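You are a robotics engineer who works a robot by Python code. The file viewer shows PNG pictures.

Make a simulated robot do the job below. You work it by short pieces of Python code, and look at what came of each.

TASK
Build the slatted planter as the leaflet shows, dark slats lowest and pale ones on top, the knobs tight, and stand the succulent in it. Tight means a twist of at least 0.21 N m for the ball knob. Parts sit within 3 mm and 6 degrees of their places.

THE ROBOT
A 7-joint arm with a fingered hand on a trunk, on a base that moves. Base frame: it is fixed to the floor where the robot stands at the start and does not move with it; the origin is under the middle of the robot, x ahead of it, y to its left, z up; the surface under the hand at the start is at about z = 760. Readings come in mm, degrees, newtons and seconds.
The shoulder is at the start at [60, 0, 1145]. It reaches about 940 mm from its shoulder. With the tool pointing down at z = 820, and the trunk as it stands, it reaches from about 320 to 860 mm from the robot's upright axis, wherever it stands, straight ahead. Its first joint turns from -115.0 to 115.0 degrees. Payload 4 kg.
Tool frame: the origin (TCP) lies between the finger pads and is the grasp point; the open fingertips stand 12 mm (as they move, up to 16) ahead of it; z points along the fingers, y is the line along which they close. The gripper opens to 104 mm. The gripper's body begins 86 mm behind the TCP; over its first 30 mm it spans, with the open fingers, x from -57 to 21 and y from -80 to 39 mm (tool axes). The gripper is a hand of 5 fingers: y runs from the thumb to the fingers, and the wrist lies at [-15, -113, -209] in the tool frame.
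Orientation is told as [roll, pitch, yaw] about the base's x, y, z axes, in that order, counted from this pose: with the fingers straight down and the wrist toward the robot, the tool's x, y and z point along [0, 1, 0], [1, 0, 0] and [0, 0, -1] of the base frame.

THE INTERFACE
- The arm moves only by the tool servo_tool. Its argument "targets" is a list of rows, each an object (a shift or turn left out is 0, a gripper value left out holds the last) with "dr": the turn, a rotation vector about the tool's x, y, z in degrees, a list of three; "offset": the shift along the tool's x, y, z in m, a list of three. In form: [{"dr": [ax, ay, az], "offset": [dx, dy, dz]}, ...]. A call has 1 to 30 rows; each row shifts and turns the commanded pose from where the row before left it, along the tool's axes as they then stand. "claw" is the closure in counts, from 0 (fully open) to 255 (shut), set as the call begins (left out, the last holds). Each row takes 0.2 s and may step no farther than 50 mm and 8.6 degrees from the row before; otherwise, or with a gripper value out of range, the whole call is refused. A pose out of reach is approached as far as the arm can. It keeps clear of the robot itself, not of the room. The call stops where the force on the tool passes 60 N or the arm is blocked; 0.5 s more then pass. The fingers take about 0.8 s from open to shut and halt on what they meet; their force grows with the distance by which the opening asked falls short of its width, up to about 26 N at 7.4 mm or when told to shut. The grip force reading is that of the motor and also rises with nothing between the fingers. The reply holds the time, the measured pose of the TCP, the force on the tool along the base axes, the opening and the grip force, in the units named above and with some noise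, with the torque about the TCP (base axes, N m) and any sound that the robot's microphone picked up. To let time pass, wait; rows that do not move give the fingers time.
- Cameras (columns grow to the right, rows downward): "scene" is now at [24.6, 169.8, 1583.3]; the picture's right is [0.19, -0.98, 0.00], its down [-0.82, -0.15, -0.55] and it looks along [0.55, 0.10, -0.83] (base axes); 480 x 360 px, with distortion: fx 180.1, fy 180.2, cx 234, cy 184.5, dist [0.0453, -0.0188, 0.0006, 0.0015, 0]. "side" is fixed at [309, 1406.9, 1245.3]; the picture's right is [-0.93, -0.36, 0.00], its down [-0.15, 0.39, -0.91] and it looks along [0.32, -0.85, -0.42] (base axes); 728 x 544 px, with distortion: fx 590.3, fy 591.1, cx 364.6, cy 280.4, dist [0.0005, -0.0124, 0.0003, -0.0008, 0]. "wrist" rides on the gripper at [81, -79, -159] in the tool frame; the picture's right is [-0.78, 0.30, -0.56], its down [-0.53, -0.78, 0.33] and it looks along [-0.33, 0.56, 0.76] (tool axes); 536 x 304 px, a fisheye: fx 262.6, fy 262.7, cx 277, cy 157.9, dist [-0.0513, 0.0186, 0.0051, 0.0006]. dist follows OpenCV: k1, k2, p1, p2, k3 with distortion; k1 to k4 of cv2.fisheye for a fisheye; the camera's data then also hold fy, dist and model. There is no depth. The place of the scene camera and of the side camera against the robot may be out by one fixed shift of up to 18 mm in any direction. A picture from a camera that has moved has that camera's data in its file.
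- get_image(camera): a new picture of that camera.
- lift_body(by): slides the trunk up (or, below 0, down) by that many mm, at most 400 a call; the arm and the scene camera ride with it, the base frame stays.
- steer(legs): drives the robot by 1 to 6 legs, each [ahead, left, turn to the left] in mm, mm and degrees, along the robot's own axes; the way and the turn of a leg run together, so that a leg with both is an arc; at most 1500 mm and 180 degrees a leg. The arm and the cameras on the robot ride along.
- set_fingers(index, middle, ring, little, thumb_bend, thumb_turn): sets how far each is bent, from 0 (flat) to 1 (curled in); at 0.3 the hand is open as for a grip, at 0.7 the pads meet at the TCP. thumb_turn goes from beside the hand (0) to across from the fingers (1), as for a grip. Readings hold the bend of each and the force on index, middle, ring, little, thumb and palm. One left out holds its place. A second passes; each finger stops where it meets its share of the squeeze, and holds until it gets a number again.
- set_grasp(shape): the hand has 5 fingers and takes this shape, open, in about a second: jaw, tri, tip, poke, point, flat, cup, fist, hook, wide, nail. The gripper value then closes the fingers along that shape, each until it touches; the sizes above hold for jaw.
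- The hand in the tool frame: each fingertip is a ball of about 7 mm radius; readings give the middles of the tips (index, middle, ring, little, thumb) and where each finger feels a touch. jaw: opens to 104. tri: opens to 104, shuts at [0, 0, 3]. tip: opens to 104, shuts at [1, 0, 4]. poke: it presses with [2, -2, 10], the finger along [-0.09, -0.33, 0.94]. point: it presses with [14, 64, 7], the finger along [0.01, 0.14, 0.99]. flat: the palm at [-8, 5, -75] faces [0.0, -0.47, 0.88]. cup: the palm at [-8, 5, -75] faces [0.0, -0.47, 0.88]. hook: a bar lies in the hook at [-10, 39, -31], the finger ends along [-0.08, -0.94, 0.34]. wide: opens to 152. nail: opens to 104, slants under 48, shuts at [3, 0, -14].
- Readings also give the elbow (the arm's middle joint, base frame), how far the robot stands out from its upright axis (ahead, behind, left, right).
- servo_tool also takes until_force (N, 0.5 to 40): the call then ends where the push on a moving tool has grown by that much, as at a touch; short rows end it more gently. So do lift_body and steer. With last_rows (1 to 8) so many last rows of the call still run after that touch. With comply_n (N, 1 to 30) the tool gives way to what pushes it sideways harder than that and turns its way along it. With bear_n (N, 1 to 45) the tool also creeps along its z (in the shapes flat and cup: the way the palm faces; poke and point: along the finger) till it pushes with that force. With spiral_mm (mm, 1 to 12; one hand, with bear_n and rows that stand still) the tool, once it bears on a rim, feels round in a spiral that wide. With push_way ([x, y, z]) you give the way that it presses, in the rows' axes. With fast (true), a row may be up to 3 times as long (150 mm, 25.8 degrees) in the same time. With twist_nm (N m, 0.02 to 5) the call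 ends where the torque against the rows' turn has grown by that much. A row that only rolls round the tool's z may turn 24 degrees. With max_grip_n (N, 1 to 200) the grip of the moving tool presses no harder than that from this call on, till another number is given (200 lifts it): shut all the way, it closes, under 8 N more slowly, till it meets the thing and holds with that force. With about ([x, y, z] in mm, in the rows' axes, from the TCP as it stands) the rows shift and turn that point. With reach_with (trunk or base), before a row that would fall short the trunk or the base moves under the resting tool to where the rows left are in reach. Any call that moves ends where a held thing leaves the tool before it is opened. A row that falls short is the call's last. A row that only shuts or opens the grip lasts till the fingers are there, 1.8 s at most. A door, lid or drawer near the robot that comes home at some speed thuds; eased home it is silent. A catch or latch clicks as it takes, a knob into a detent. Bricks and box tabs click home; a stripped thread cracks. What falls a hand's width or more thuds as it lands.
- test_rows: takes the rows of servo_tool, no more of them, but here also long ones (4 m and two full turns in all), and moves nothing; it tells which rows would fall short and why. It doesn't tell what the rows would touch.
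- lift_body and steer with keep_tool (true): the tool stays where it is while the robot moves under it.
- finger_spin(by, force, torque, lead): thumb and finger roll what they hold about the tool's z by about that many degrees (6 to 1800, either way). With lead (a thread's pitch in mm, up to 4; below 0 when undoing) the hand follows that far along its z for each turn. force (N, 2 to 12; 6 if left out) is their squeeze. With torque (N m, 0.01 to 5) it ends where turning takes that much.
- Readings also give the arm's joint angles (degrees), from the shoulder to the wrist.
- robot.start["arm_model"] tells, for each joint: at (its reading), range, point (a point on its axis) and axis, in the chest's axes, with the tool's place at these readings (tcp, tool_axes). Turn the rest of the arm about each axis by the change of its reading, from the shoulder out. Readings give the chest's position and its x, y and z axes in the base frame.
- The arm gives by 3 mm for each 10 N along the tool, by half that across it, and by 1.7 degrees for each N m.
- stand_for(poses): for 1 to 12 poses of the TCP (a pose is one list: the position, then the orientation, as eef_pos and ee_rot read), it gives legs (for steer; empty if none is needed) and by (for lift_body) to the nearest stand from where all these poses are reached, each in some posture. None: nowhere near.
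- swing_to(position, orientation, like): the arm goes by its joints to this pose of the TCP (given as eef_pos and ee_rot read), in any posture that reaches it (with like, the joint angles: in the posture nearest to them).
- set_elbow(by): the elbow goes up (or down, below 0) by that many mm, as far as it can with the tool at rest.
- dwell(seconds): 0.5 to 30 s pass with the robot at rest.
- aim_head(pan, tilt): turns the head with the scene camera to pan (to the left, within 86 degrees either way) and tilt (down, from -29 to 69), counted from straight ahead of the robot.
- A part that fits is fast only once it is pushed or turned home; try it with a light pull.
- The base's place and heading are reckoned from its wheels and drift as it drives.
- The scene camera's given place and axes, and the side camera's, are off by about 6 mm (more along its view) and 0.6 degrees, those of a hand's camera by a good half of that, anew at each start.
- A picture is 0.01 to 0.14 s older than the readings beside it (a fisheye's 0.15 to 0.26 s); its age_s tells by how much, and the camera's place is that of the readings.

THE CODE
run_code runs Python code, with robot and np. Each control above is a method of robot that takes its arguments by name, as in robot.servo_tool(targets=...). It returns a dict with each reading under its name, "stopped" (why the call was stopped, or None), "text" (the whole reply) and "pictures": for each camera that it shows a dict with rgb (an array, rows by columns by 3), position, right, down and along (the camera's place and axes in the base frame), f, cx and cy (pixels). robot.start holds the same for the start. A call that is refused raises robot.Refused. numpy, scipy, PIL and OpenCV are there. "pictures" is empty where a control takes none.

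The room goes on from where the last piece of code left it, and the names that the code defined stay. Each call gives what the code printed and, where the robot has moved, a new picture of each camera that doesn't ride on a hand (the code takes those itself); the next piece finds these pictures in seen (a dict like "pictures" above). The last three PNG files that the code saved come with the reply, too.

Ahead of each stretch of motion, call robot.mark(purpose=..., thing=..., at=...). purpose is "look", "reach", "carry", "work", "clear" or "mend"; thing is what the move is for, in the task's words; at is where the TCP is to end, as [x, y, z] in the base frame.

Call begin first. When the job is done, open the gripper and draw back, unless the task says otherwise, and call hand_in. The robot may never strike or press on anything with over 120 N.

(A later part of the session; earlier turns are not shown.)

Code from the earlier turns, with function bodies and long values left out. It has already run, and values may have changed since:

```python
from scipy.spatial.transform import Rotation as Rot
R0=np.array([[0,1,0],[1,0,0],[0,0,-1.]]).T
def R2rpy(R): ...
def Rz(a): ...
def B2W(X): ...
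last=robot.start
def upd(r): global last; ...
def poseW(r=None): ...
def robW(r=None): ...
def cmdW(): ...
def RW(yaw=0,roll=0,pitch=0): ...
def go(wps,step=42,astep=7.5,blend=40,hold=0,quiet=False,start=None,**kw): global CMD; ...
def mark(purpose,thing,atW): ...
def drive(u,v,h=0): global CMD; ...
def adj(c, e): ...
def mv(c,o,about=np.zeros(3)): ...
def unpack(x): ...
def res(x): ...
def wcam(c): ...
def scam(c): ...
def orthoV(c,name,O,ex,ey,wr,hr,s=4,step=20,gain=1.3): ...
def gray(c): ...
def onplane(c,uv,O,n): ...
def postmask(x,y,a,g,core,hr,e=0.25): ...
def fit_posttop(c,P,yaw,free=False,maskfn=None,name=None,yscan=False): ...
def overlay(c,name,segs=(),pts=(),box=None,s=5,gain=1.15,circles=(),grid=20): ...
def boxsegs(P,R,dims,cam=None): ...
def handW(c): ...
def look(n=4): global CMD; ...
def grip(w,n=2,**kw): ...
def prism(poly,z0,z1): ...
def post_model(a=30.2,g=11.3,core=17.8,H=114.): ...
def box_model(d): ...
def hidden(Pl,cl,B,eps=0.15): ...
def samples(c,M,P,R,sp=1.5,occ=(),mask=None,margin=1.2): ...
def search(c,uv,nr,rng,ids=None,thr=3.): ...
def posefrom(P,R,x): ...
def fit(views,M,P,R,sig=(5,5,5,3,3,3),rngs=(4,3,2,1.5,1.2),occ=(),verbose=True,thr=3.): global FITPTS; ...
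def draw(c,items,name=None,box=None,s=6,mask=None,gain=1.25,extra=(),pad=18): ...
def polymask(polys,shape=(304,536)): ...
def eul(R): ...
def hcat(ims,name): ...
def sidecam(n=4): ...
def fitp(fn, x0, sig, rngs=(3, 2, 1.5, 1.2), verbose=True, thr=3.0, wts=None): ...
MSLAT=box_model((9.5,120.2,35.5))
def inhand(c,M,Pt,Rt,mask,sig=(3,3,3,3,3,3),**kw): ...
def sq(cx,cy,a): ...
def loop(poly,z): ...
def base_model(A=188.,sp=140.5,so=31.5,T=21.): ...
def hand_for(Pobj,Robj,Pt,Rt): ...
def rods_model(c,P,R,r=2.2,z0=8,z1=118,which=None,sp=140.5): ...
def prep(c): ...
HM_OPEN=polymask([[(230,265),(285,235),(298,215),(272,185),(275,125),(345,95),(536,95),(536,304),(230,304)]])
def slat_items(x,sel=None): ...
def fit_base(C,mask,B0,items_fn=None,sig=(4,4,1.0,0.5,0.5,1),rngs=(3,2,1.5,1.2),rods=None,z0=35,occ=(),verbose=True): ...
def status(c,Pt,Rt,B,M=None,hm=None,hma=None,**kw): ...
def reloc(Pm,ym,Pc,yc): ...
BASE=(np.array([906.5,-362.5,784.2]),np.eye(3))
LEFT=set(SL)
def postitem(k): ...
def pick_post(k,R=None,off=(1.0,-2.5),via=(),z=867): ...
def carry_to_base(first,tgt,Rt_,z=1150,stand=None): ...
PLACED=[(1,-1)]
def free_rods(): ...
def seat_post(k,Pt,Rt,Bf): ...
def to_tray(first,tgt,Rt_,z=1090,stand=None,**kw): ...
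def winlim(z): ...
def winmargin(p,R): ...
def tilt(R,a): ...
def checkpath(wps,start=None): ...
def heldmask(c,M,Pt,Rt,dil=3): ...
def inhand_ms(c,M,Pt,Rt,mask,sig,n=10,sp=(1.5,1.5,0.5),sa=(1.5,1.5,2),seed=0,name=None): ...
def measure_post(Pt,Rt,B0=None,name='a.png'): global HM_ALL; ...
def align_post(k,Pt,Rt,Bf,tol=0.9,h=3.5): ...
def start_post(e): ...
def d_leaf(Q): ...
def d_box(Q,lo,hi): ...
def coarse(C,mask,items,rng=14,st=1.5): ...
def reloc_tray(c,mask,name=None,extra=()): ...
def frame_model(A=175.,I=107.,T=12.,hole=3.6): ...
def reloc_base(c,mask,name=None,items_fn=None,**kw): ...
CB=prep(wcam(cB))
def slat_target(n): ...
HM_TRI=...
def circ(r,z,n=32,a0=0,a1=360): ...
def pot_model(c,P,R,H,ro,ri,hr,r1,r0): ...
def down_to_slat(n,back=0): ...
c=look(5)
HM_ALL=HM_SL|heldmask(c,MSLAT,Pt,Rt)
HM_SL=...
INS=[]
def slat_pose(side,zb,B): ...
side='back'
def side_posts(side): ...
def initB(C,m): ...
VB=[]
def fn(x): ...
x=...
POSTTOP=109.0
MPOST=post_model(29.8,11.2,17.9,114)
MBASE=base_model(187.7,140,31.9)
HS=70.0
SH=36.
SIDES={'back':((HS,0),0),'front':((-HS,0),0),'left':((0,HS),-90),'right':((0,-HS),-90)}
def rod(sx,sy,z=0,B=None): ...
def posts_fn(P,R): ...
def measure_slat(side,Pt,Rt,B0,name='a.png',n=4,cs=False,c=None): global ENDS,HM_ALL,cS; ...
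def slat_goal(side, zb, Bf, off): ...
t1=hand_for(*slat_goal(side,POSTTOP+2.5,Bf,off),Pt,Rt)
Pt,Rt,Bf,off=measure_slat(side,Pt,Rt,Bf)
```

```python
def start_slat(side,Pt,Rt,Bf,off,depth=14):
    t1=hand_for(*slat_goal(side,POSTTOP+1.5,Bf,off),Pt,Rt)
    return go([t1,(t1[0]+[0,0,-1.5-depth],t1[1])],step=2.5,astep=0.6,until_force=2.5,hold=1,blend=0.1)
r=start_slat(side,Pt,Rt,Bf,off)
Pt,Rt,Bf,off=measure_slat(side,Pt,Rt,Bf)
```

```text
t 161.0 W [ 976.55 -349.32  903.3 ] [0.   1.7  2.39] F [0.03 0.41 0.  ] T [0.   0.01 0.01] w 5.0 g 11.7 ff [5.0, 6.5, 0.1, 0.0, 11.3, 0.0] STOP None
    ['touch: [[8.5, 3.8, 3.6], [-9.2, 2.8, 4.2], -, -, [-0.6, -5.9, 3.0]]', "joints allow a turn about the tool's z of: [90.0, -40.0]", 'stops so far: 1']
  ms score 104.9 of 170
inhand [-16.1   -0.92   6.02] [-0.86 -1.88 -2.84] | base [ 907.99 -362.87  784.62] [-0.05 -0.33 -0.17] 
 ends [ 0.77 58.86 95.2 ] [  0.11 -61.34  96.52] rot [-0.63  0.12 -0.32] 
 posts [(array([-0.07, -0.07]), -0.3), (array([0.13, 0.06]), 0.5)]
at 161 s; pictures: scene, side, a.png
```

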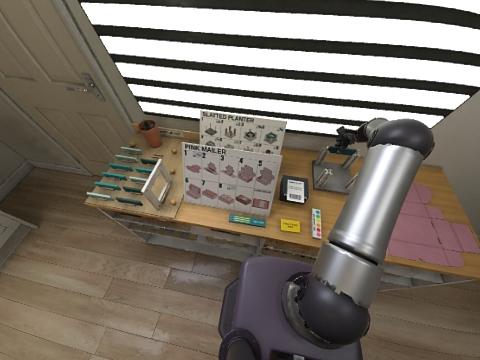

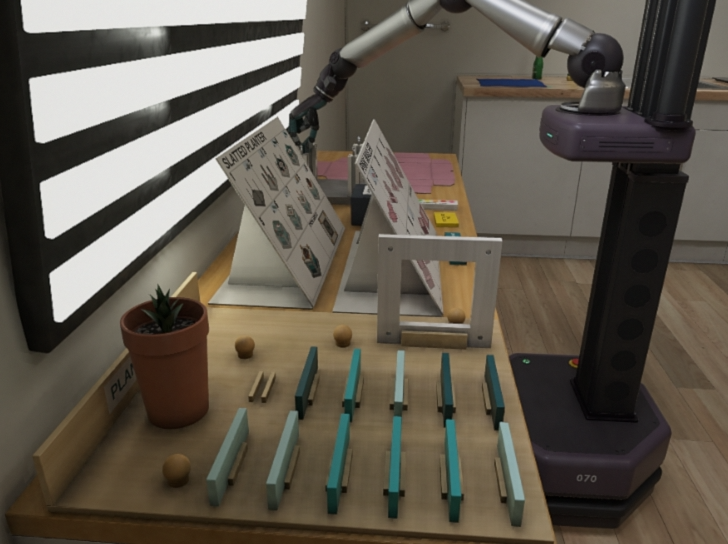

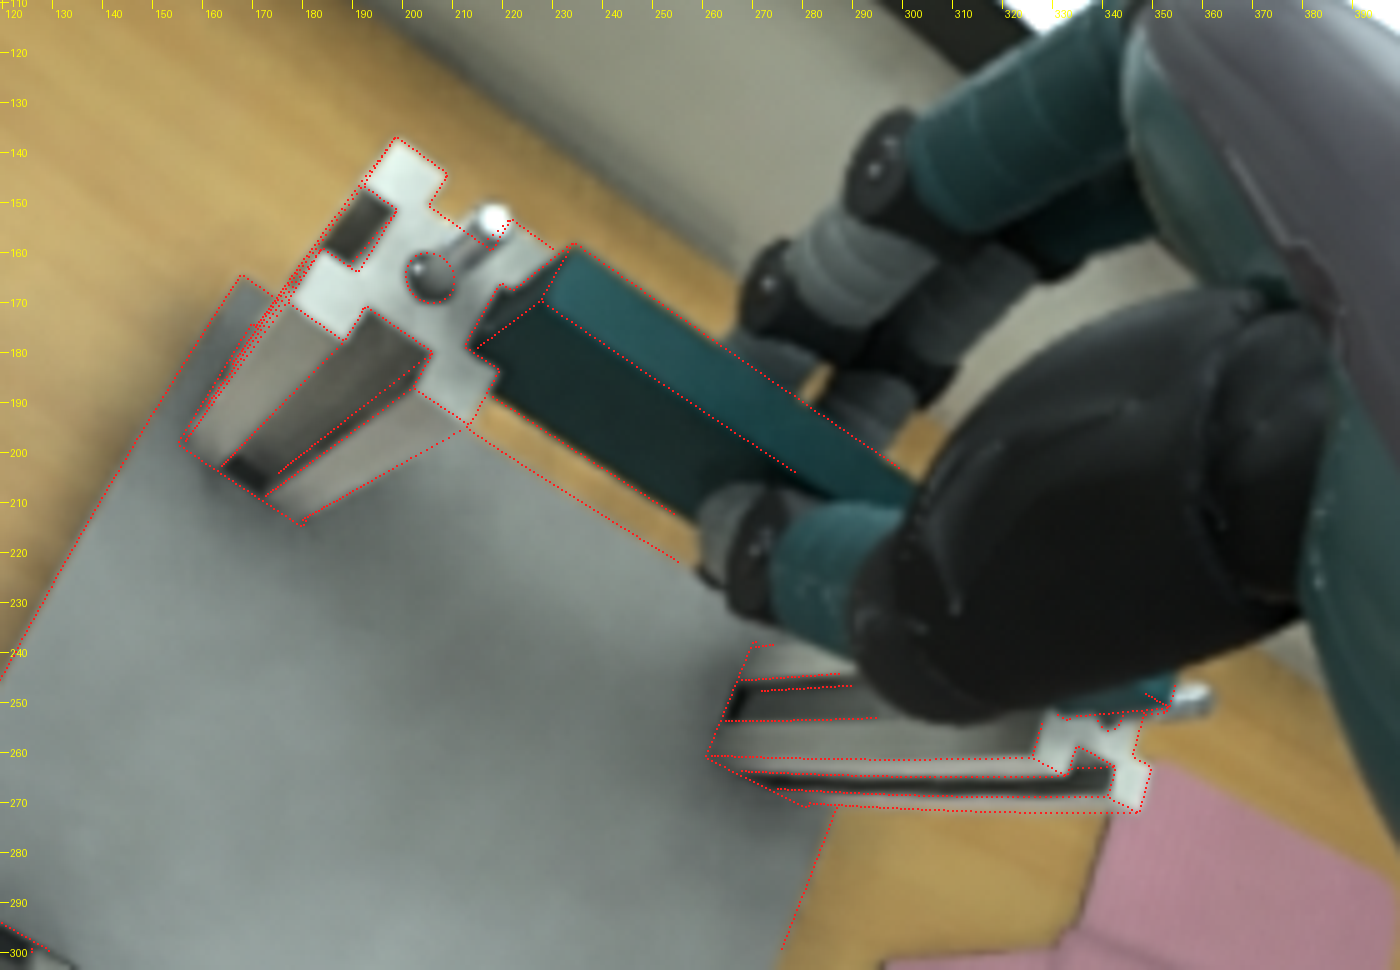

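```python
def seat_slat(side,level,Bf,off,f=4):
    p,R=cmdW(); e1,e2,_=ENDS; m=(e1+e2)/2; d=Rz(SIDES[side][1])@np.array([-m[0]*0.5,-m[1]*0.5,0]); dz=level*SH-m[2]
    return go([(p+d+[0,0,dz*0.3],R),(p+d+[0,0,dz-5],R)],step=6,until_force=f,blend=5)
r=seat_slat(side,0,Bf,off)
Pt,Rt,Bf,off=measure_slat(side,Pt,Rt,Bf)
```

```text
t 166.2 W [ 978.16 -348.58  806.7 ] [0.1  1.8  2.49] F [-0.19  0.06  1.7 ] T [ 0.   -0.03  0.03] w 6.4 g 11.2 ff [5.6, 6.8, 0.0, 0.1, 11.9, 0.0] STOP stopped in row 18: the force on the tool changed by as much as was asked; the commanded pose now lies on the row's line, as far along as the tool got
    ['touch: [[9.5, 3.2, 4.6], [-9.7, 2.9, 3.4], -, -, [-1.4, -6.6, 2.9]]', "joints allow a turn about the tool's z of: [90.0, -40.0]", 'stops so far: 1', "stopped in row 18: the force on the tool changed by as much as was asked; the commanded pose now lies on the row's line, as far along as the tool got"]
  ms score 55.5 of 166
inhand [-16.01  -0.85   6.42] [ 0.38 -1.32 -2.34] | base [ 907.62 -365.28  785.31] [-0.74 -0.31 -0.25] 
 ends [-0.08 60.6  -1.85] [  0.69 -59.57  -4.4 ] rot [1.21 0.74 0.39] 
 posts [(array([-0.02, -0.85]), -0.4), (array([-0.07, -0.13]), 1.1)]
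at 166 s; pictures: scene, side, a.png
```

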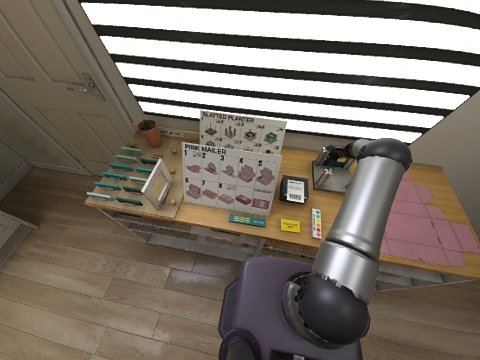

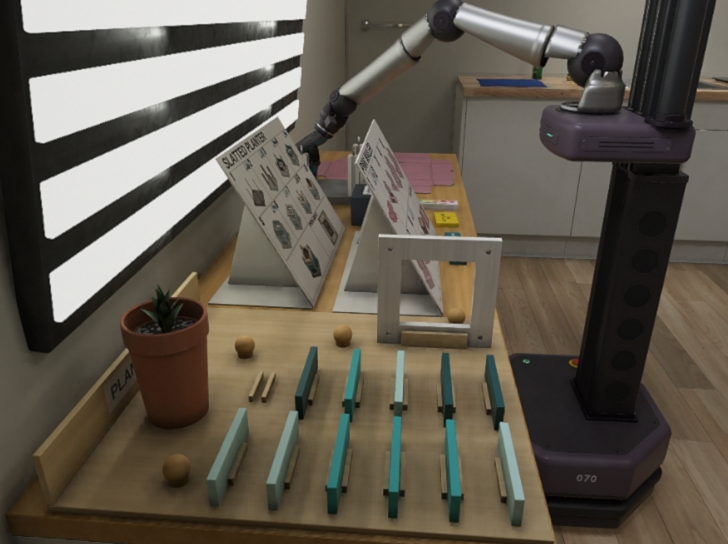

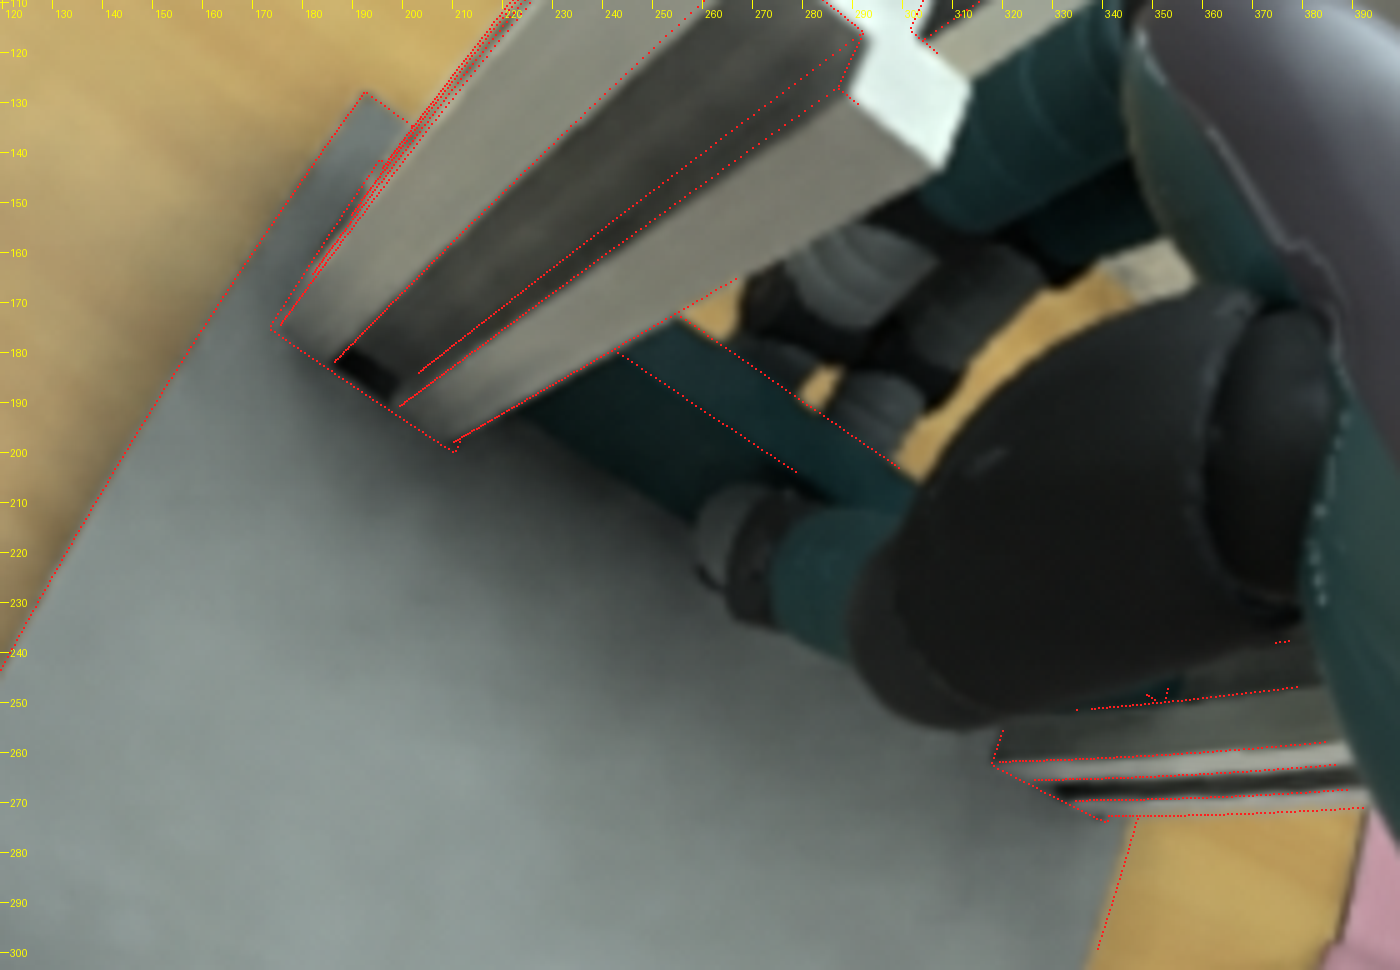

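```python
NAME={'R5':'dark slat','R4':'dark slat','R1':'dark slat','R0':'dark slat','R3':'mid slat','L1':'mid slat','L2':'mid slat','L3':'mid slat','R2':'pale slat','L0':'pale slat','L4':'pale slat','L5':'pale slat'}
def leave_and_fetch(n,prev):
    p,R=cmdW(); mark('clear',prev,[p[0],p[1],945])
    grip(28,2); p,R=cmdW(); tg=slat_target(n); mark('reach',NAME[n],tg)
    hv=np.array([min(tg[0]+20,870),tg[1]-25]); rob=robW()
    yaw=R2rpy(R)[2]
    mid=np.array([min(p[0],880)*0.7+0.3*hv[0],-190,1080])
    first=[([p[0],p[1],945],R),(mid,RW(yaw*0.35))]
    assert checkpath(first)>12,checkpath(first)
    r=to_tray(first,hv,RW(0),z=1085)
    assert not r['stopped']
    c=look(4); x=reloc_tray(c,HM_TRI,'b.png')
    return x
INS.append((side,0))
n='R4'; x=leave_and_fetch(n,'dark slat')
Pt,Rt=down_to_slat(n)
```

```text
t 167.8 W [ 976.26 -348.91  804.7 ] [0.1  1.8  2.39] F [-0.69 -0.2  -0.3 ] T [ 0.01 -0.03 -0.05] w 29.6 g 0.1 ff [0.1, 0.0, 0.0, 0.0, 0.0, 0.1] STOP None
    ['mean force: [0.33, 0.16, 0.31]', "joints allow a turn about the tool's z of: [90.0, -40.0]", 'stops so far: 1']
t 172.5 W [ 831.85  158.08 1084.6 ] [-0.3   0.2  -0.01] F [ 0.32 -0.63 -0.1 ] T [ 0.01  0.03 -0.03] w 29.6 g 0.1 ff [0.0, 0.1, 0.0, 0.1, 0.1, 0.1] STOP None
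    ["joints allow a turn about the tool's z of: [90.0, -130.0]", 'stops so far: 1']
leg [ -2.9 443.5   0. ] rob [221.66 297.55   0.29]
t 175.7 W [ 828.33  603.41 1084.3 ] [-0.3   0.3   0.29] F [ 0.39 -1.07  0.1 ] T [ 0.04 -0.02  0.02] w 29.6 g 0.1 ff [0.0, 0.0, 0.0, 0.1, 0.0, 0.1] STOP None
    ['stops so far: 1']
  coarse [ 2.5 -0.5]
  fitp n 893 med|r| 0.15 
   x  [ 2.19 -0.97  0.28 -0.17] 
   sd [0.05 0.22 0.03 0.25]
  reloc shift [-2.19  0.97] turn -0.28 rob [217.56 300.98   0.  ]
t 178.0 W [807.84 623.47 795.1 ] [-0.3  0.4  0. ] F [-0.66 -1.05  0.2 ] T [-0.02 -0.   -0.01] w 29.6 g 0.1 ff [0.1, 0.0, 0.0, 0.0, 0.0, 0.0] STOP None
    ['mean force: [0.39, 0.16, -0.36]', "joints allow a turn about the tool's z of: [90.0, -140.0]", 'stops so far: 1']
  fit n 131 med|r| 0.09 dx [ 0.11 -0.54 -0.09  0.04 -0.16  0.04] sd [0.4  0.16 0.63 0.25 0.24 0.36]
slat [809.91 610.66 788.21] [ 0.03 -0.16  0.04] in tool [-12.65   0.95   6.49]
at 178 s; pictures: scene, side, b.png, a.png
```

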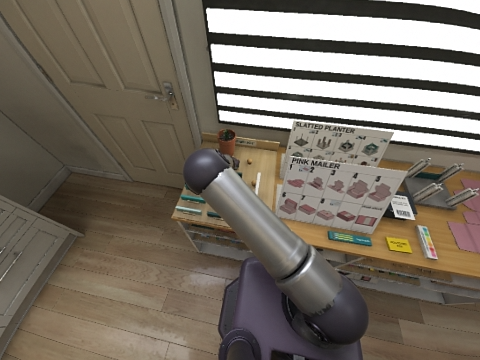

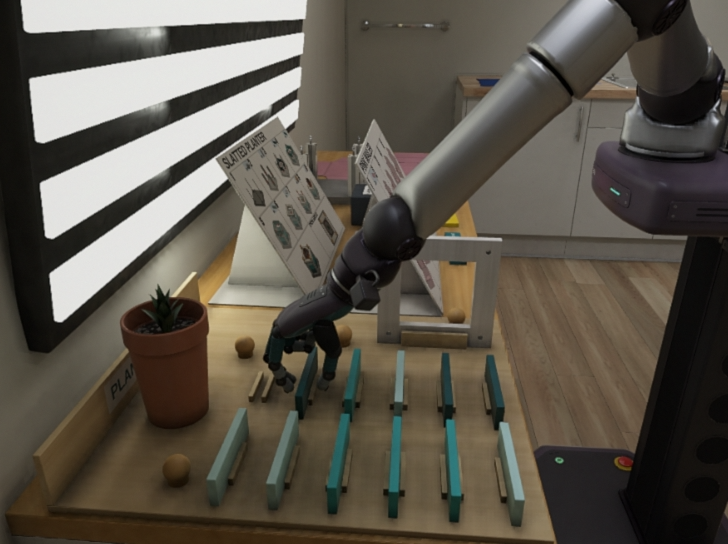

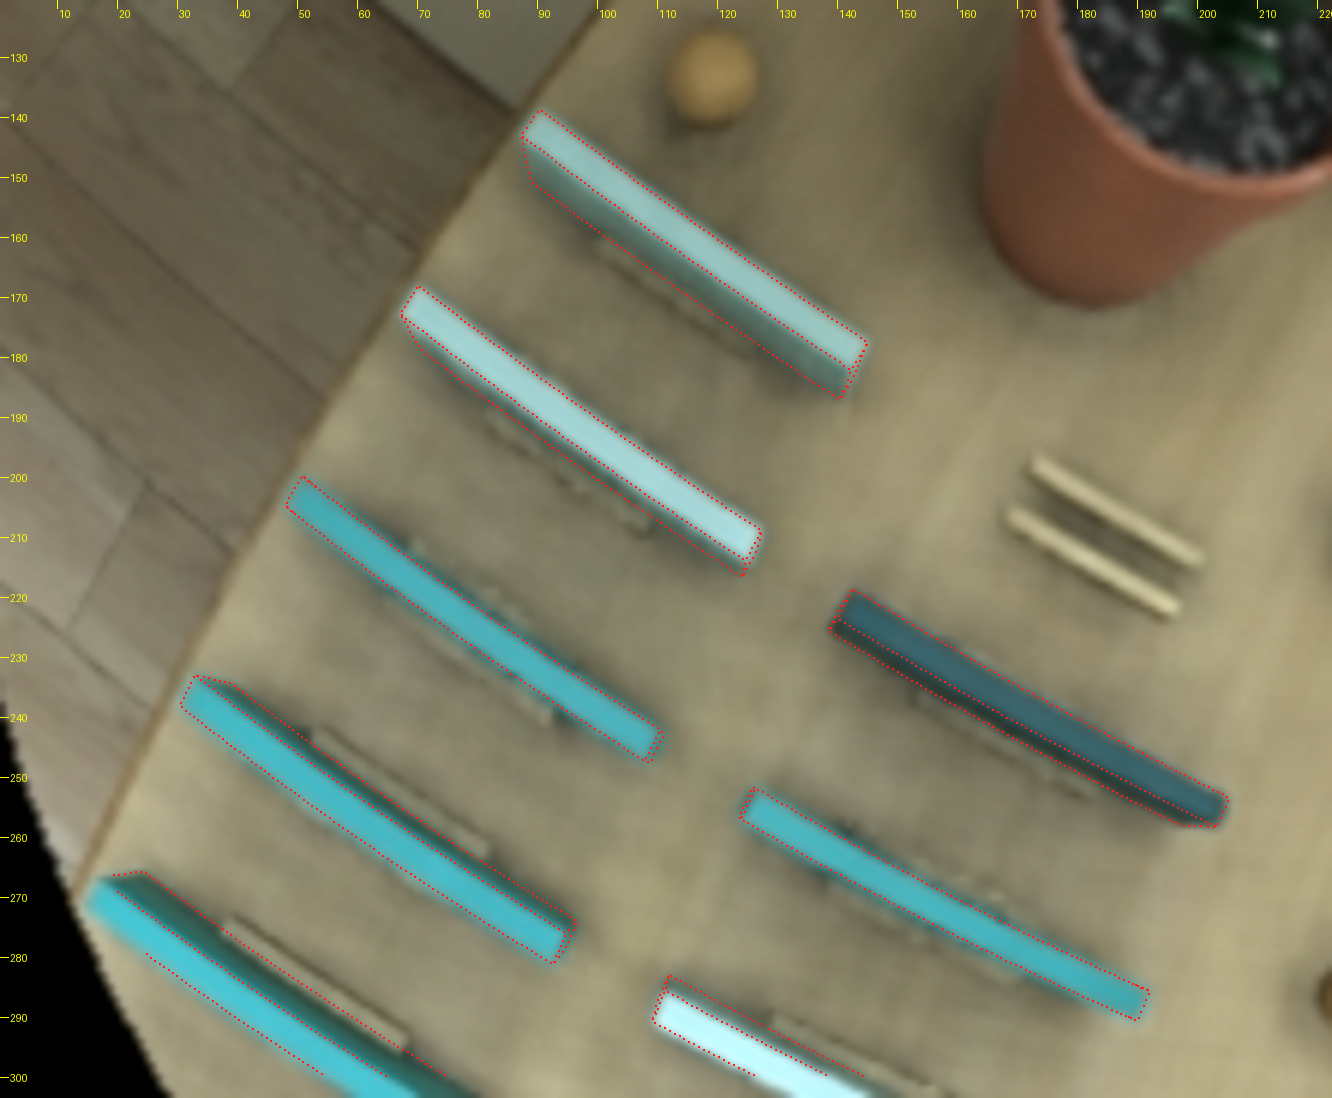

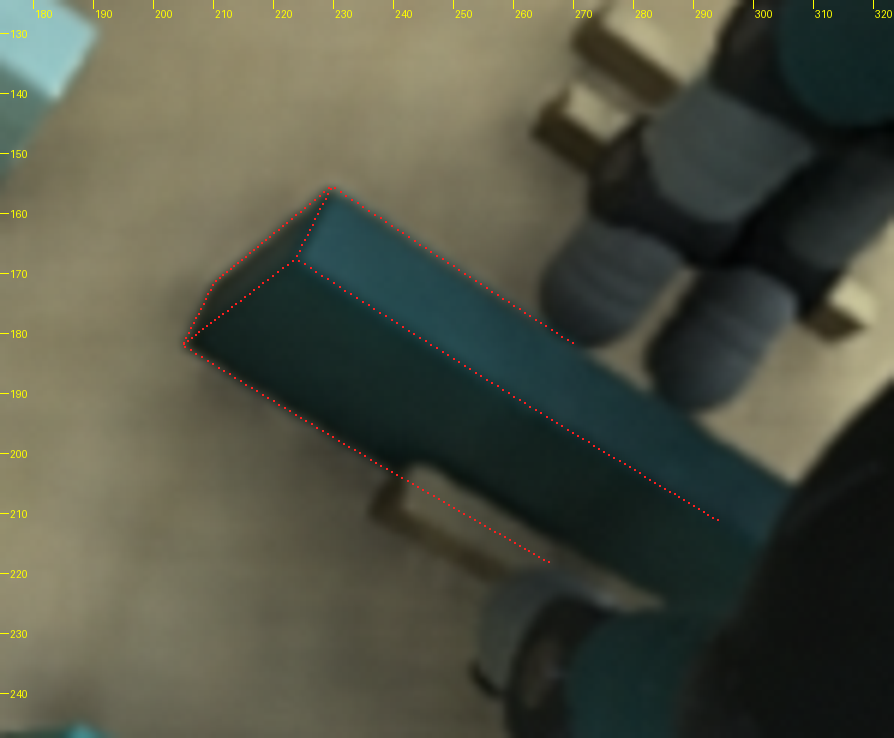

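```python
def hover_for(side):
    return {'back':[930,-352],'front':[836,-352],'left':[880,-310],'right':[880,-420]}[side],RW(SIDES[side][1])
def carry_slat(n,side,level,Pt,Rt,back=0,g=9):
    global HM_ALL
    assert abs(Pt[1])<3.5 and -18<Pt[0]<-8 and 3<Pt[2]<8.5,Pt
    r=grip(None,2,max_grip_n=g); assert 3<r['width']<10.5
    LEFT.discard(n)
    goal=hand_for(*slat_pose(side,level*SH,BASE),Pt,Rt)[0]; mark('carry',NAME[n],goal)
    p,R=cmdW(); hv,Rh=hover_for(side); yaw=SIDES[side][1]
    first=[(p+[0,0,35],R),(p+[-back,0,150],R),([0.7*p[0]+0.3*hv[0],p[1]*0.5+270,1090],RW(yaw*0.3))]
    r=carry_to_base(first,hv,Rh,z=1090); assert not r['stopped']
    c=look(5)
    Pt,Rt=inhand_ms(c,MSLAT,Pt*[1,0,1]+[0,-1,0],R0.T@Rz(-1.5),HM_SL,(3,3,1.0,3,6,3),n=14,sp=(1,1.5,0.4),sa=(3,1,2)); print('inhand',Pt,eul(R0@Rt))
    HM_ALL=HM_SL|heldmask(c,MSLAT,Pt,Rt)
    p,R=handW(c); im=draw(wcam(c),[(MSLAT,p+R@Pt,R@Rt)],'b.png',box=(195,140,370,270),s=5,mask=HM_SL)
    reloc_base(c,HM_ALL,'c.png',items_fn=posts_fn,rods=[])
    return Pt,Rt
def down_to_groove(side,Pt,Rt):
    t1=hand_for(*slat_pose(side,POSTTOP+6,BASE),Pt,Rt); p,R=cmdW()
    mid=t1[0]+[0,0,70]; mid[:2]=0.75*mid[:2]+0.25*p[:2]
    wps=[(mid,t1[1]),(t1[0]+[0,0,25],t1[1]),t1]; m=checkpath(wps); assert m>10,m
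    r=go(wps,step=34,blend=15,hold=2); assert not r['stopped']
    return measure_slat(side,Pt,Rt,BASE,cs=True)
side='front'
Pt,Rt=carry_slat(n,side,0,Pt,Rt)
Pt,Rt,Bf,off=down_to_groove(side,Pt,Rt)
```

```text
t 179.9 W [808.  623.  794.8] [-0.3  0.3  0. ] F [0.92 0.23 0.2 ] T [-0.   -0.01  0.01] w 6.2 g 9.3 ff [3.5, 5.8, 0.1, 0.1, 7.9, 0.1] STOP None
    ['mean force: [0.47, -0.03, 0.16]', 'touch: [[8.5, 4.0, 3.6], [-9.1, 4.1, 4.7], -, -, [-0.3, -6.6, 2.1]]', "joints allow a turn about the tool's z of: [90.0, -140.0]", 'stops so far: 1']
t 185.0 W [ 826.29  100.15 1088.5 ] [-0.  -0.3  0. ] F [ 0.69  0.19 -0.7 ] T [-0.01 -0.02 -0.03] w 6.0 g 8.9 ff [3.7, 4.2, 0.1, 0.1, 7.9, 0.0] STOP None
    ['touch: [[9.2, 4.4, 4.0], [-8.0, 2.7, 4.3], -, -, [0.9, -6.2, 2.5]]', "joints allow a turn about the tool's z of: [150.0, -100.0]", 'stops so far: 1']
leg [   7.5 -451.2   -0. ] rob [ 228.15 -150.13    0.5 ]
t 187.6 W [ 839.61 -346.8  1088.6 ] [ 0.1 -0.3  0.3] F [ 0.89 -0.5  -0.2 ] T [ 0.09  0.   -0.01] w 6.0 g 8.7 ff [3.1, 4.6, 0.1, 0.1, 7.6, 0.0] STOP None
    ['touch: [[9.3, 2.8, 3.5], [-8.3, 2.9, 4.4], -, -, [0.5, -7.0, 2.2]]', 'stops so far: 1']
  ms score 99.0 of 169
inhand [-12.6   -1.61   6.46] [-0.67 -3.8  -3.17]
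  coarse [ 0.  -1.5]
  fitp n 697 med|r| 0.22 
   x  [ 0.24 -0.61 -0.05 -0.02 -0.01  0.13] 
   sd [0.11 0.09 0.34 0.04 0.04 0.05]
  reloc shift [-0.24  2.11] turn -0.13 rob [ 228.39 -146.5     0.37]
t 189.3 W [ 838.76 -348.75  924.5 ] [1.   3.7  3.27] F [ 0.28  0.22 -0.2 ] T [0.01 0.05 0.  ] w 5.8 g 9.1 ff [3.4, 4.3, 0.1, 0.0, 7.7, 0.0] STOP None
    ['mean force: [0.17, -0.01, -0.27]', 'touch: [[8.8, 4.1, 4.4], [-8.9, 2.5, 4.1], -, -, [-0.2, -7.3, 1.9]]', "joints allow a turn about the tool's z of: [160.0, -110.0]", 'stops so far: 1']
  ms score 106.1 of 170
inhand [-12.47  -1.61   6.3 ] [-0.96 -3.86 -3.21] | base [ 905.64 -357.1   782.74] [-0.09  0.15  0.12] 
 ends [  0.4   56.28 117.59] [  0.28 -63.92 117.85] rot [-0.12 -0.09 -0.06] 
 posts [(array([-0.07, -0.  ]), -0.1), (array([ 0.33, -0.81]), -0.1)]
at 189 s; pictures: scene, side, b.png, c.png, a.png
```

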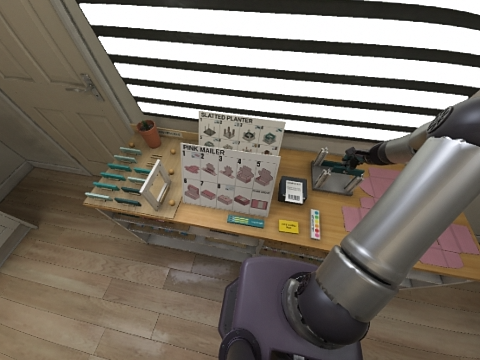

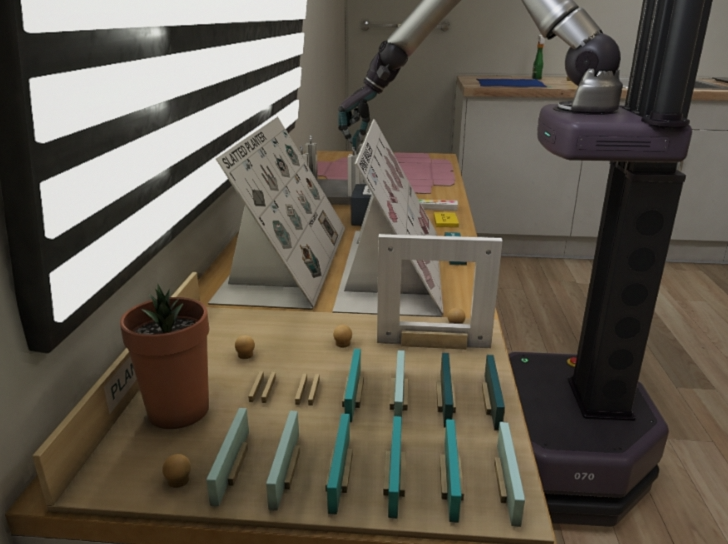

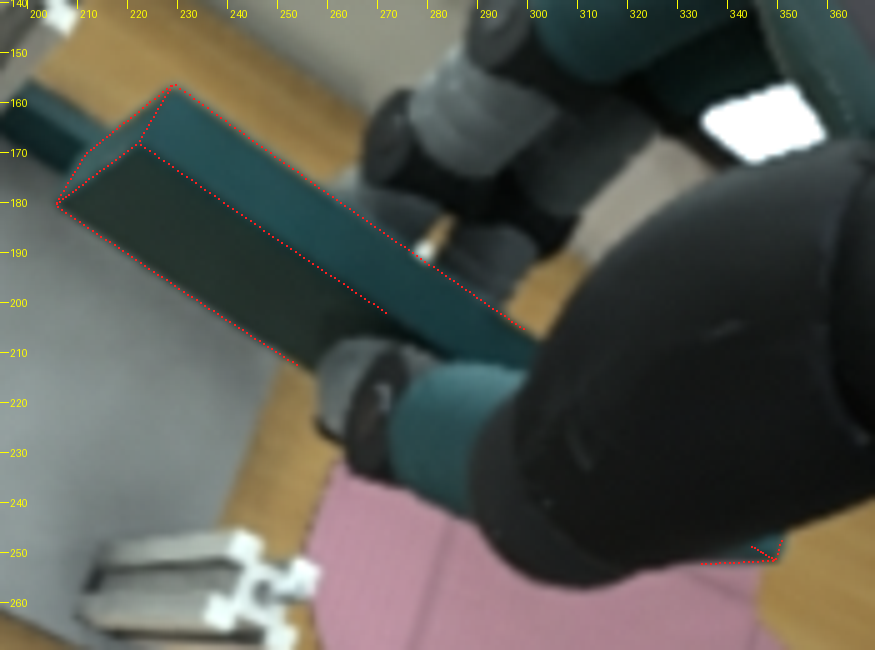

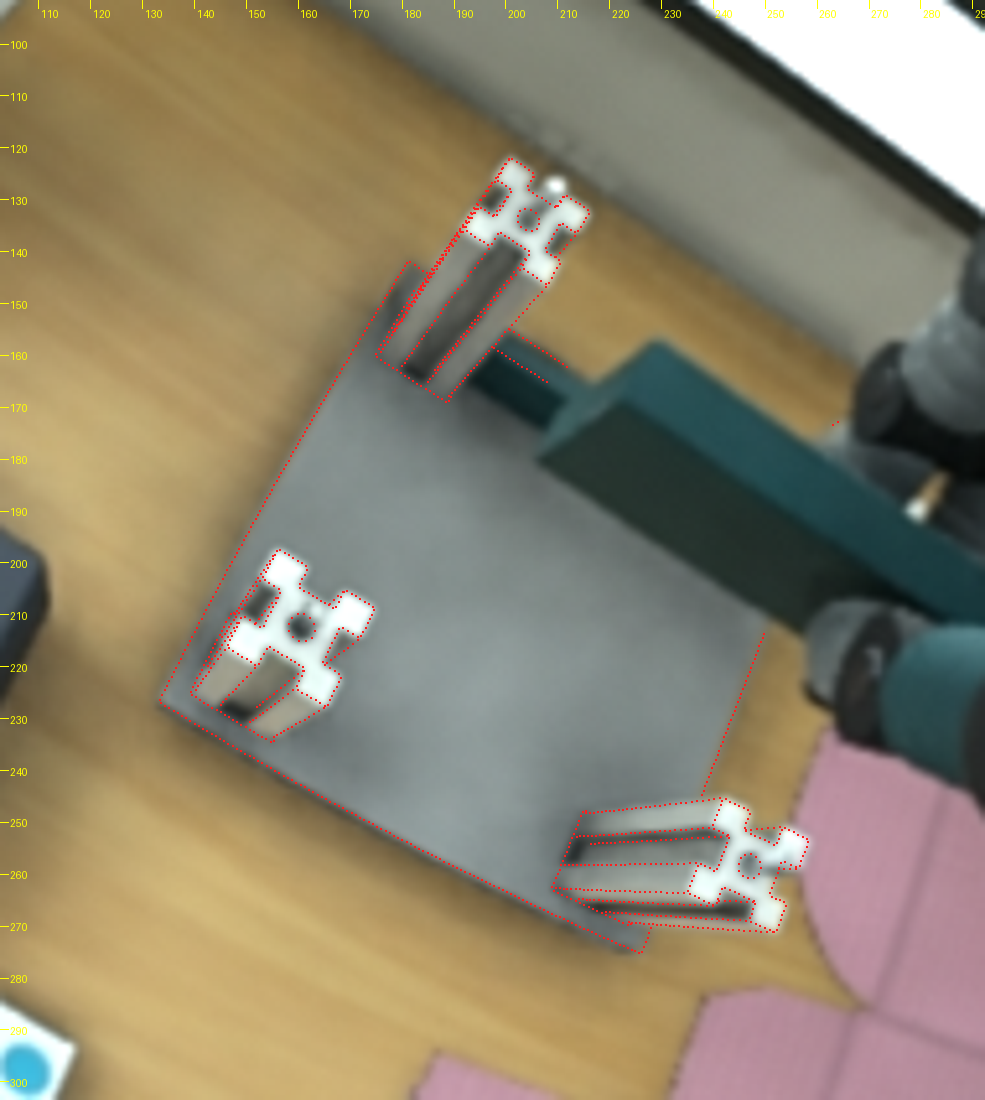

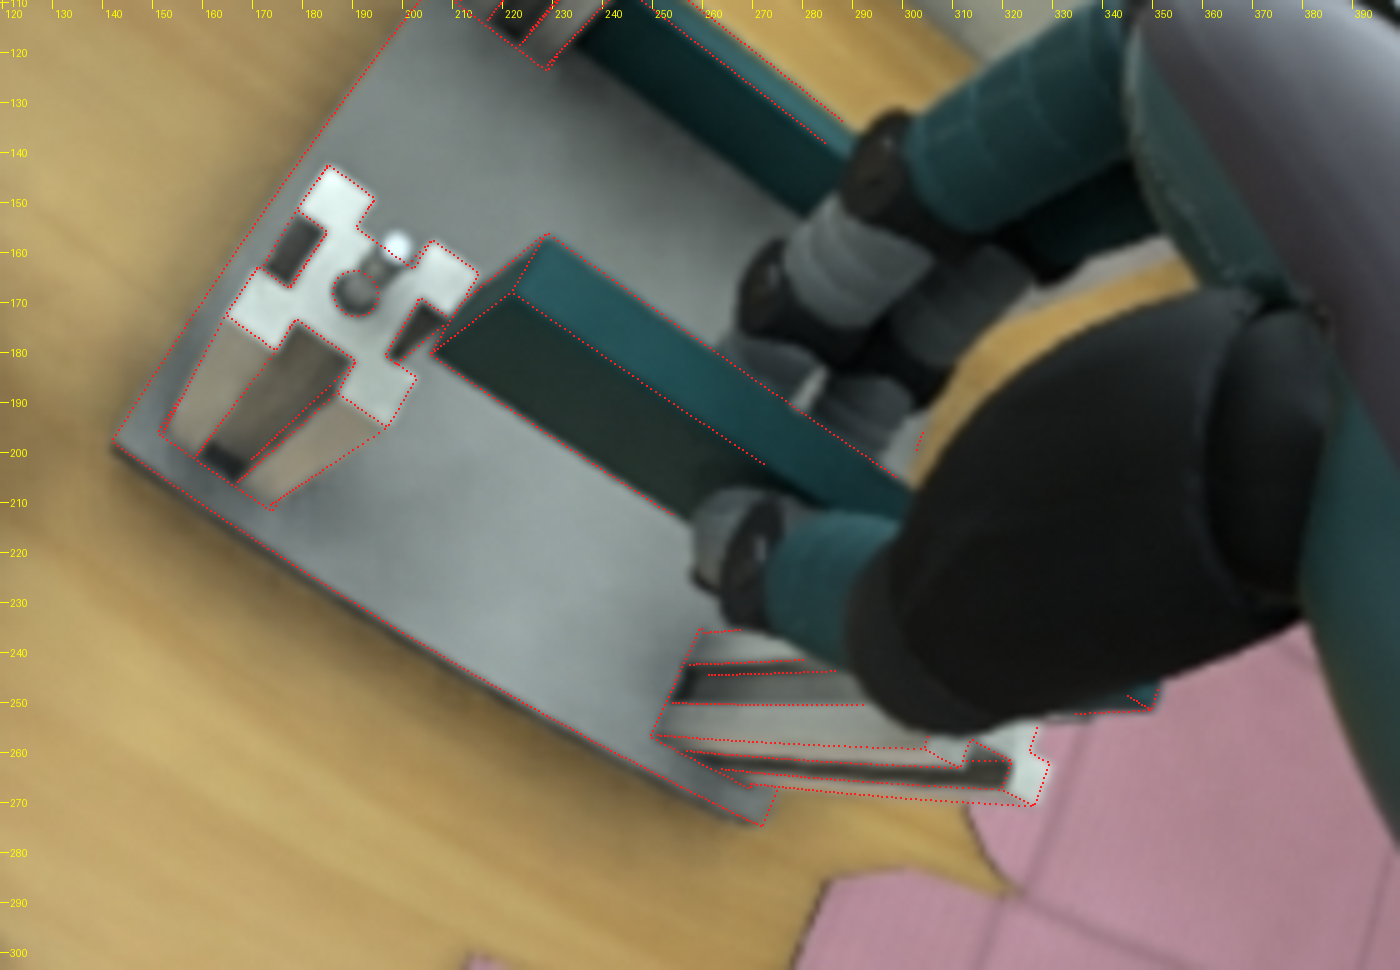

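```python
def blend_pose(a,b,g):
    return a[0]+g*(b[0]-a[0]),Rot.from_rotvec(g*Rot.from_matrix(b[1]@a[1].T).as_rotvec()).as_matrix()@a[1]
def slat_err(side,off):
    Z=Rz(SIDES[side][1]).T; o1,o2=[Z@off[k][0] for k in side_posts(side)]; e1,e2,_=ENDS
    return max(abs(e1[0]-o1[0]),abs(e2[0]-o2[0])),abs((e1[1]+e2[1])/2-(o1[1]+o2[1])/2)
def insert_slat(side,level,Pt,Rt,Bf,off):
    for it in range(2):
        ex,ey=slat_err(side,off); print('err',round(ex,2),round(ey,2))
        if (ex<1.3 and ey<1.6): break
        t1=hand_for(*slat_goal(side,POSTTOP+3.0,Bf,off),Pt,Rt); cur=cmdW(); t=blend_pose(cur,t1,0.85); t[0][2]=t1[0][2]
        r=go([t],step=4,astep=1.2,hold=2)
        Pt,Rt,Bf,off=measure_slat(side,Pt,Rt,Bf)
    t1=hand_for(*slat_goal(side,POSTTOP+1.5,Bf,off),Pt,Rt); cur=cmdW(); t=blend_pose(cur,t1,0.65); t[0][2]=t1[0][2]
    r=go([t,(t[0]+[0,0,-14],t[1])],step=2.5,astep=0.6,until_force=2.5,hold=1,blend=0.1)
    Pt,Rt,Bf,off=measure_slat(side,Pt,Rt,Bf)
    ok=(not r['stopped']) and max(ENDS[0][2],ENDS[1][2])<POSTTOP-7
    if ok:
        r=seat_slat(side,level,Bf,off); p,R=poseW(); zb=(p+R@Pt)[2]-17.75-BASE[0][2]; print('slat bottom over plate',round(zb,1),'wanted',level*SH)
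        c=look(3); C=wcam(c); overlay(C,'a.png',box=(100,60,420,304),s=4)
    return ok,Pt,Rt,Bf,off
ok,Pt,Rt,Bf,off=insert_slat(side,0,Pt,Rt,Bf,off); print(ok)
```

```text
err 0.47 3.41
t 190.3 W [ 837.29 -345.53  918.5 ] [0.9  3.8  3.27] F [-0.32 -0.32  0.  ] T [ 0.02 -0.02  0.02] w 5.7 g 8.7 ff [3.4, 4.3, 0.0, 0.0, 7.6, 0.1] STOP None
    ['mean force: [-0.09, -0.3, -0.21]', 'touch: [[9.0, 4.1, 3.9], [-8.7, 2.6, 4.5], -, -, [0.1, -7.6, 2.7]]', "joints allow a turn about the tool's z of: [170.0, -110.0]", 'stops so far: 1']
  ms score 118.5 of 180
inhand [-12.54  -2.12   5.99] [-1.76 -4.62 -4.72] | base [ 906.28 -356.05  784.24] [-0.03  0.13  0.17] 
 ends [  1.07  58.79 109.54] [ -2.24 -61.35 111.64] rot [-1.   -0.82 -1.56] 
 posts [(array([-0.04, -0.01]), -0.2), (array([ 0.2 , -0.72]), 0.2)]
err 2.44 0.92
t 191.4 W [ 837.77 -346.63  919.6 ] [1.6  4.5  4.97] F [0.44 0.06 0.  ] T [0.03 0.01 0.01] w 5.7 g 9.1 ff [3.4, 4.3, 0.0, 0.0, 7.8, 0.0] STOP None
    ['mean force: [-0.26, -0.23, -0.44]', 'touch: [[8.6, 3.9, 2.9], [-9.0, 1.9, 3.9], -, -, [0.3, -6.7, 1.8]]', "joints allow a turn about the tool's z of: [160.0, -110.0]", 'stops so far: 1']
  ms score 115.7 of 180
inhand [-12.5   -2.15   5.96] [-1.6  -4.66 -4.67] | base [ 906.77 -357.24  783.82] [-0.09  0.17  0.14] 
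 ends [  0.29  58.66 111.34] [  0.4  -61.54 112.03] rot [-0.33 -0.15  0.05] 
 posts [(array([-0.09,  0.01]), -0.4), (array([ 0.3 , -0.87]), -0.2)]
t 193.6 W [ 837.73 -343.88  904.8 ] [2.1  4.6  5.07] F [-0.03 -0.09  0.  ] T [-0.03 -0.    0.02] w 5.8 g 9.0 ff [3.6, 4.4, 0.1, 0.0, 7.7, 0.0] STOP None
    ['touch: [[8.6, 3.9, 4.4], [-9.9, 2.1, 3.7], -, -, [-0.2, -8.0, 2.2]]', "joints allow a turn about the tool's z of: [160.0, -110.0]", 'stops so far: 1']
  ms score 110.6 of 181
inhand [-12.66  -2.2    6.09] [-2.11 -4.63 -5.12] | base [ 907.11 -356.61  783.88] [-0.08 -0.12 -0.05] 
 ends [ 0.28 59.71 96.67] [ -0.15 -60.49  97.17] rot [-0.24  0.19 -0.21] 
 posts [(array([-0.15,  0.06]), -0.3), (array([ 0.43, -1.12]), -0.0)]
t 198.6 W [ 838.55 -344.26  807.4 ] [2.   4.6  4.97] F [ 0.79 -0.16  0.7 ] T [ 0.03 -0.04 -0.01] w 5.7 g 9.6 ff [4.2, 4.3, 0.1, 0.1, 7.7, 0.0] STOP stopped in row 18: the force on the tool changed by as much as was asked; the commanded pose now lies on the row's line, as far along as the tool got
    ['touch: [[8.4, 3.3, 3.5], [-10.2, 1.6, 4.1], -, -, [-0.8, -8.2, 2.9]]', "joints allow a turn about the tool's z of: [40.0, -100.0]", 'stops so far: 1', "stopped in row 18: the force on the tool changed by as much as was asked; the commanded pose now lies on the row's line, as far along as the tool got"]
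slat bottom over plate -0.9 wanted 0.0
True
at 199 s; pictures: scene, side, a.png
```

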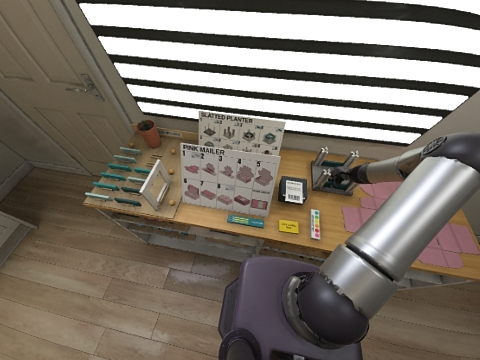

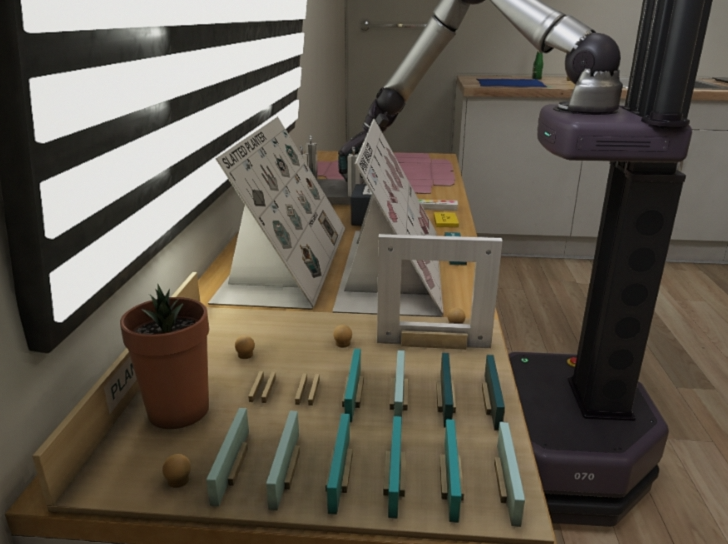

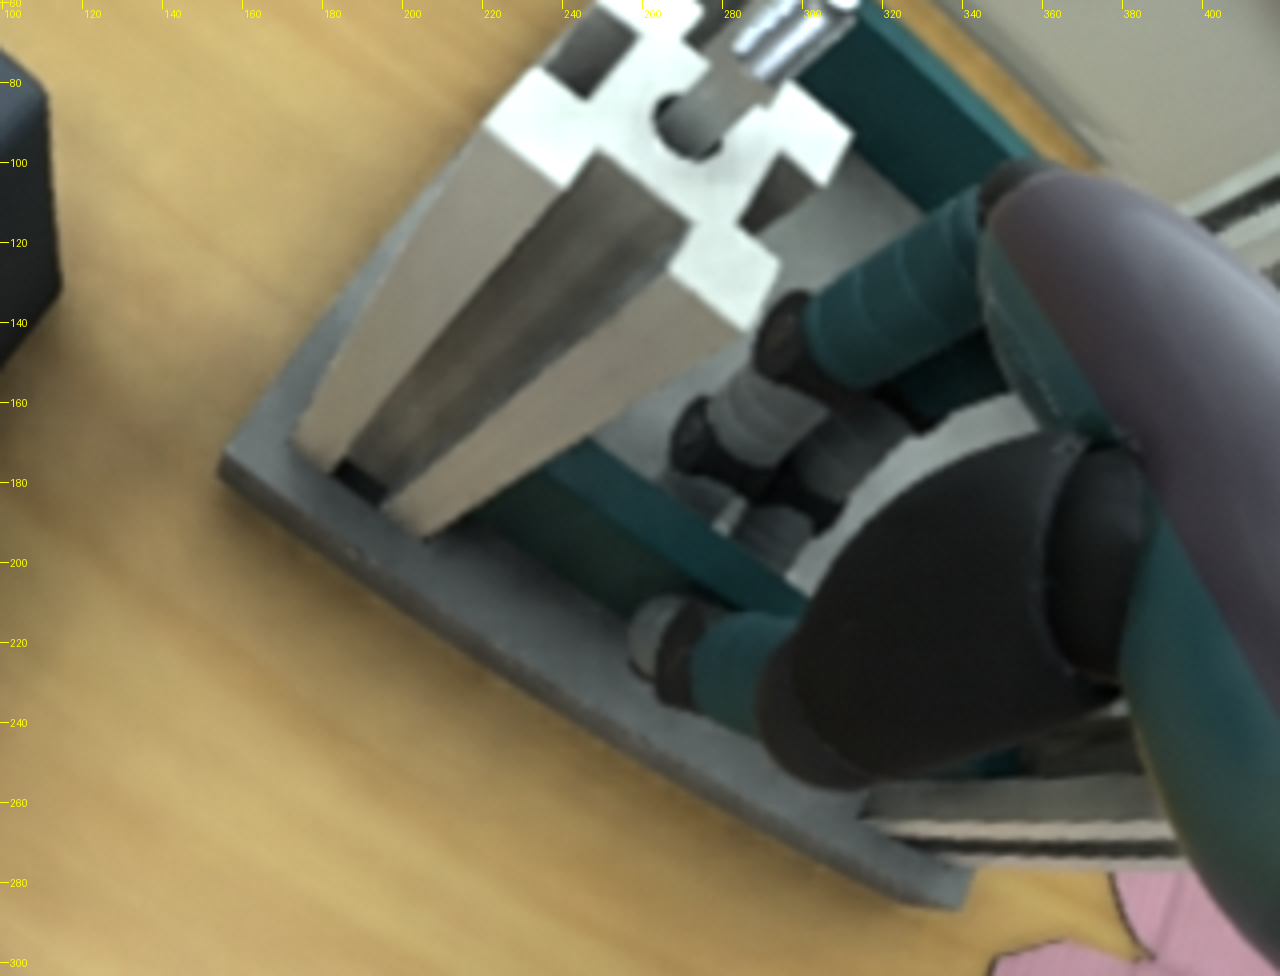

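```python
def armclear(r=None):
    r=r or last; p,R=poseW(r); wr=p+R@np.array([-15,-113,-209]); el=B2W(r['elbow']); Q=el+(wr-el)*np.linspace(0,1,20)[:,None]
    d1=d_box(Q,[700,-60,760],[775,365,1026]).min(); d2=d_box(Q,[850,-70,760],[995,355,1026]).min()
    print('  elbow',el,'forearm axis to leaflets',round(d1),round(d2),'joints',r['joint angles'])
_drive=drive
def drive(u,v,h=0):
    r=_drive(u,v,h)
    if not r['stopped']: upd(robot.dwell(seconds=0.5))
    return r
INS.append((side,0))
n='R1'; x=leave_and_fetch(n,'dark slat')
Pt,Rt=down_to_slat(n); armclear()
```

```text
t 200.3 W [ 838.3  -344.07  807.5 ] [2.1  4.8  5.07] F [-0.06 -0.51 -0.5 ] T [-0.02  0.02 -0.01] w 28.4 g 0.1 ff [0.0, 0.1, 0.1, 0.1, 0.0, 0.0] STOP None
    ['mean force: [0.25, -0.14, 0.25]', "joints allow a turn about the tool's z of: [40.0, -100.0]", 'stops so far: 1']
t 205.2 W [ 645.57  152.94 1083.9 ] [-0.3   0.    0.37] F [-0.47  0.16  0.  ] T [ 0.01 -0.01 -0.01] w 28.9 g 0.0 ff [0.1, 0.0, 0.1, 0.1, 0.1, 0.0] STOP None
    ["joints allow a turn about the tool's z of: [150.0, -20.0]", 'stops so far: 1']
leg [ -2.  446.4  -0.4] rob [229.25 301.19   0.17]
t 208.4 W [ 644.74  596.77 1083.1 ] [-0.3   0.1  -0.13] F [ 0.32  0.   -0.6 ] T [ 0.03 -0.02 -0.03] w 28.9 g 0.0 ff [0.0, 0.0, 0.1, 0.0, 0.0, 0.0] STOP None
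    ['stops so far: 1']
  coarse [-2.  7.]
  fitp n 1331 med|r| 0.13 
   x  [-2.03  6.9   0.38 -0.06] 
   sd [0.06 0.15 0.03 0.19]
  reloc shift [ 2.03 -6.9 ] turn -0.38 rob [228.62 297.65  -0.21]
t 211.2 W [624.54 623.03 796.1 ] [0.   0.2  0.09] F [0.82 0.57 0.  ] T [ 0.01 -0.   -0.01] w 28.9 g 0.0 ff [0.1, 0.1, 0.1, 0.0, 0.0, 0.0] STOP None
    ['mean force: [0.21, 0.52, -0.27]', "joints allow a turn about the tool's z of: [160.0, -230.0]", 'stops so far: 1']
  fit n 136 med|r| 0.1 dx [ 0.03 -0.44 -0.21  0.07 -0.42  0.02] sd [0.35 0.15 0.63 0.24 0.22 0.28]
slat [622.83 611.26 788.09] [ 0.07 -0.42  0.02] in tool [-11.93  -0.92   6.89]
  elbow [ 296.86  621.61 1284.5 ] forearm axis to leaflets 307 422 joints [-88.5, 66.6, -40.3, 109.4, -32.8, -2.5, 106.5]
at 211 s; pictures: scene, side, b.png, a.png
```

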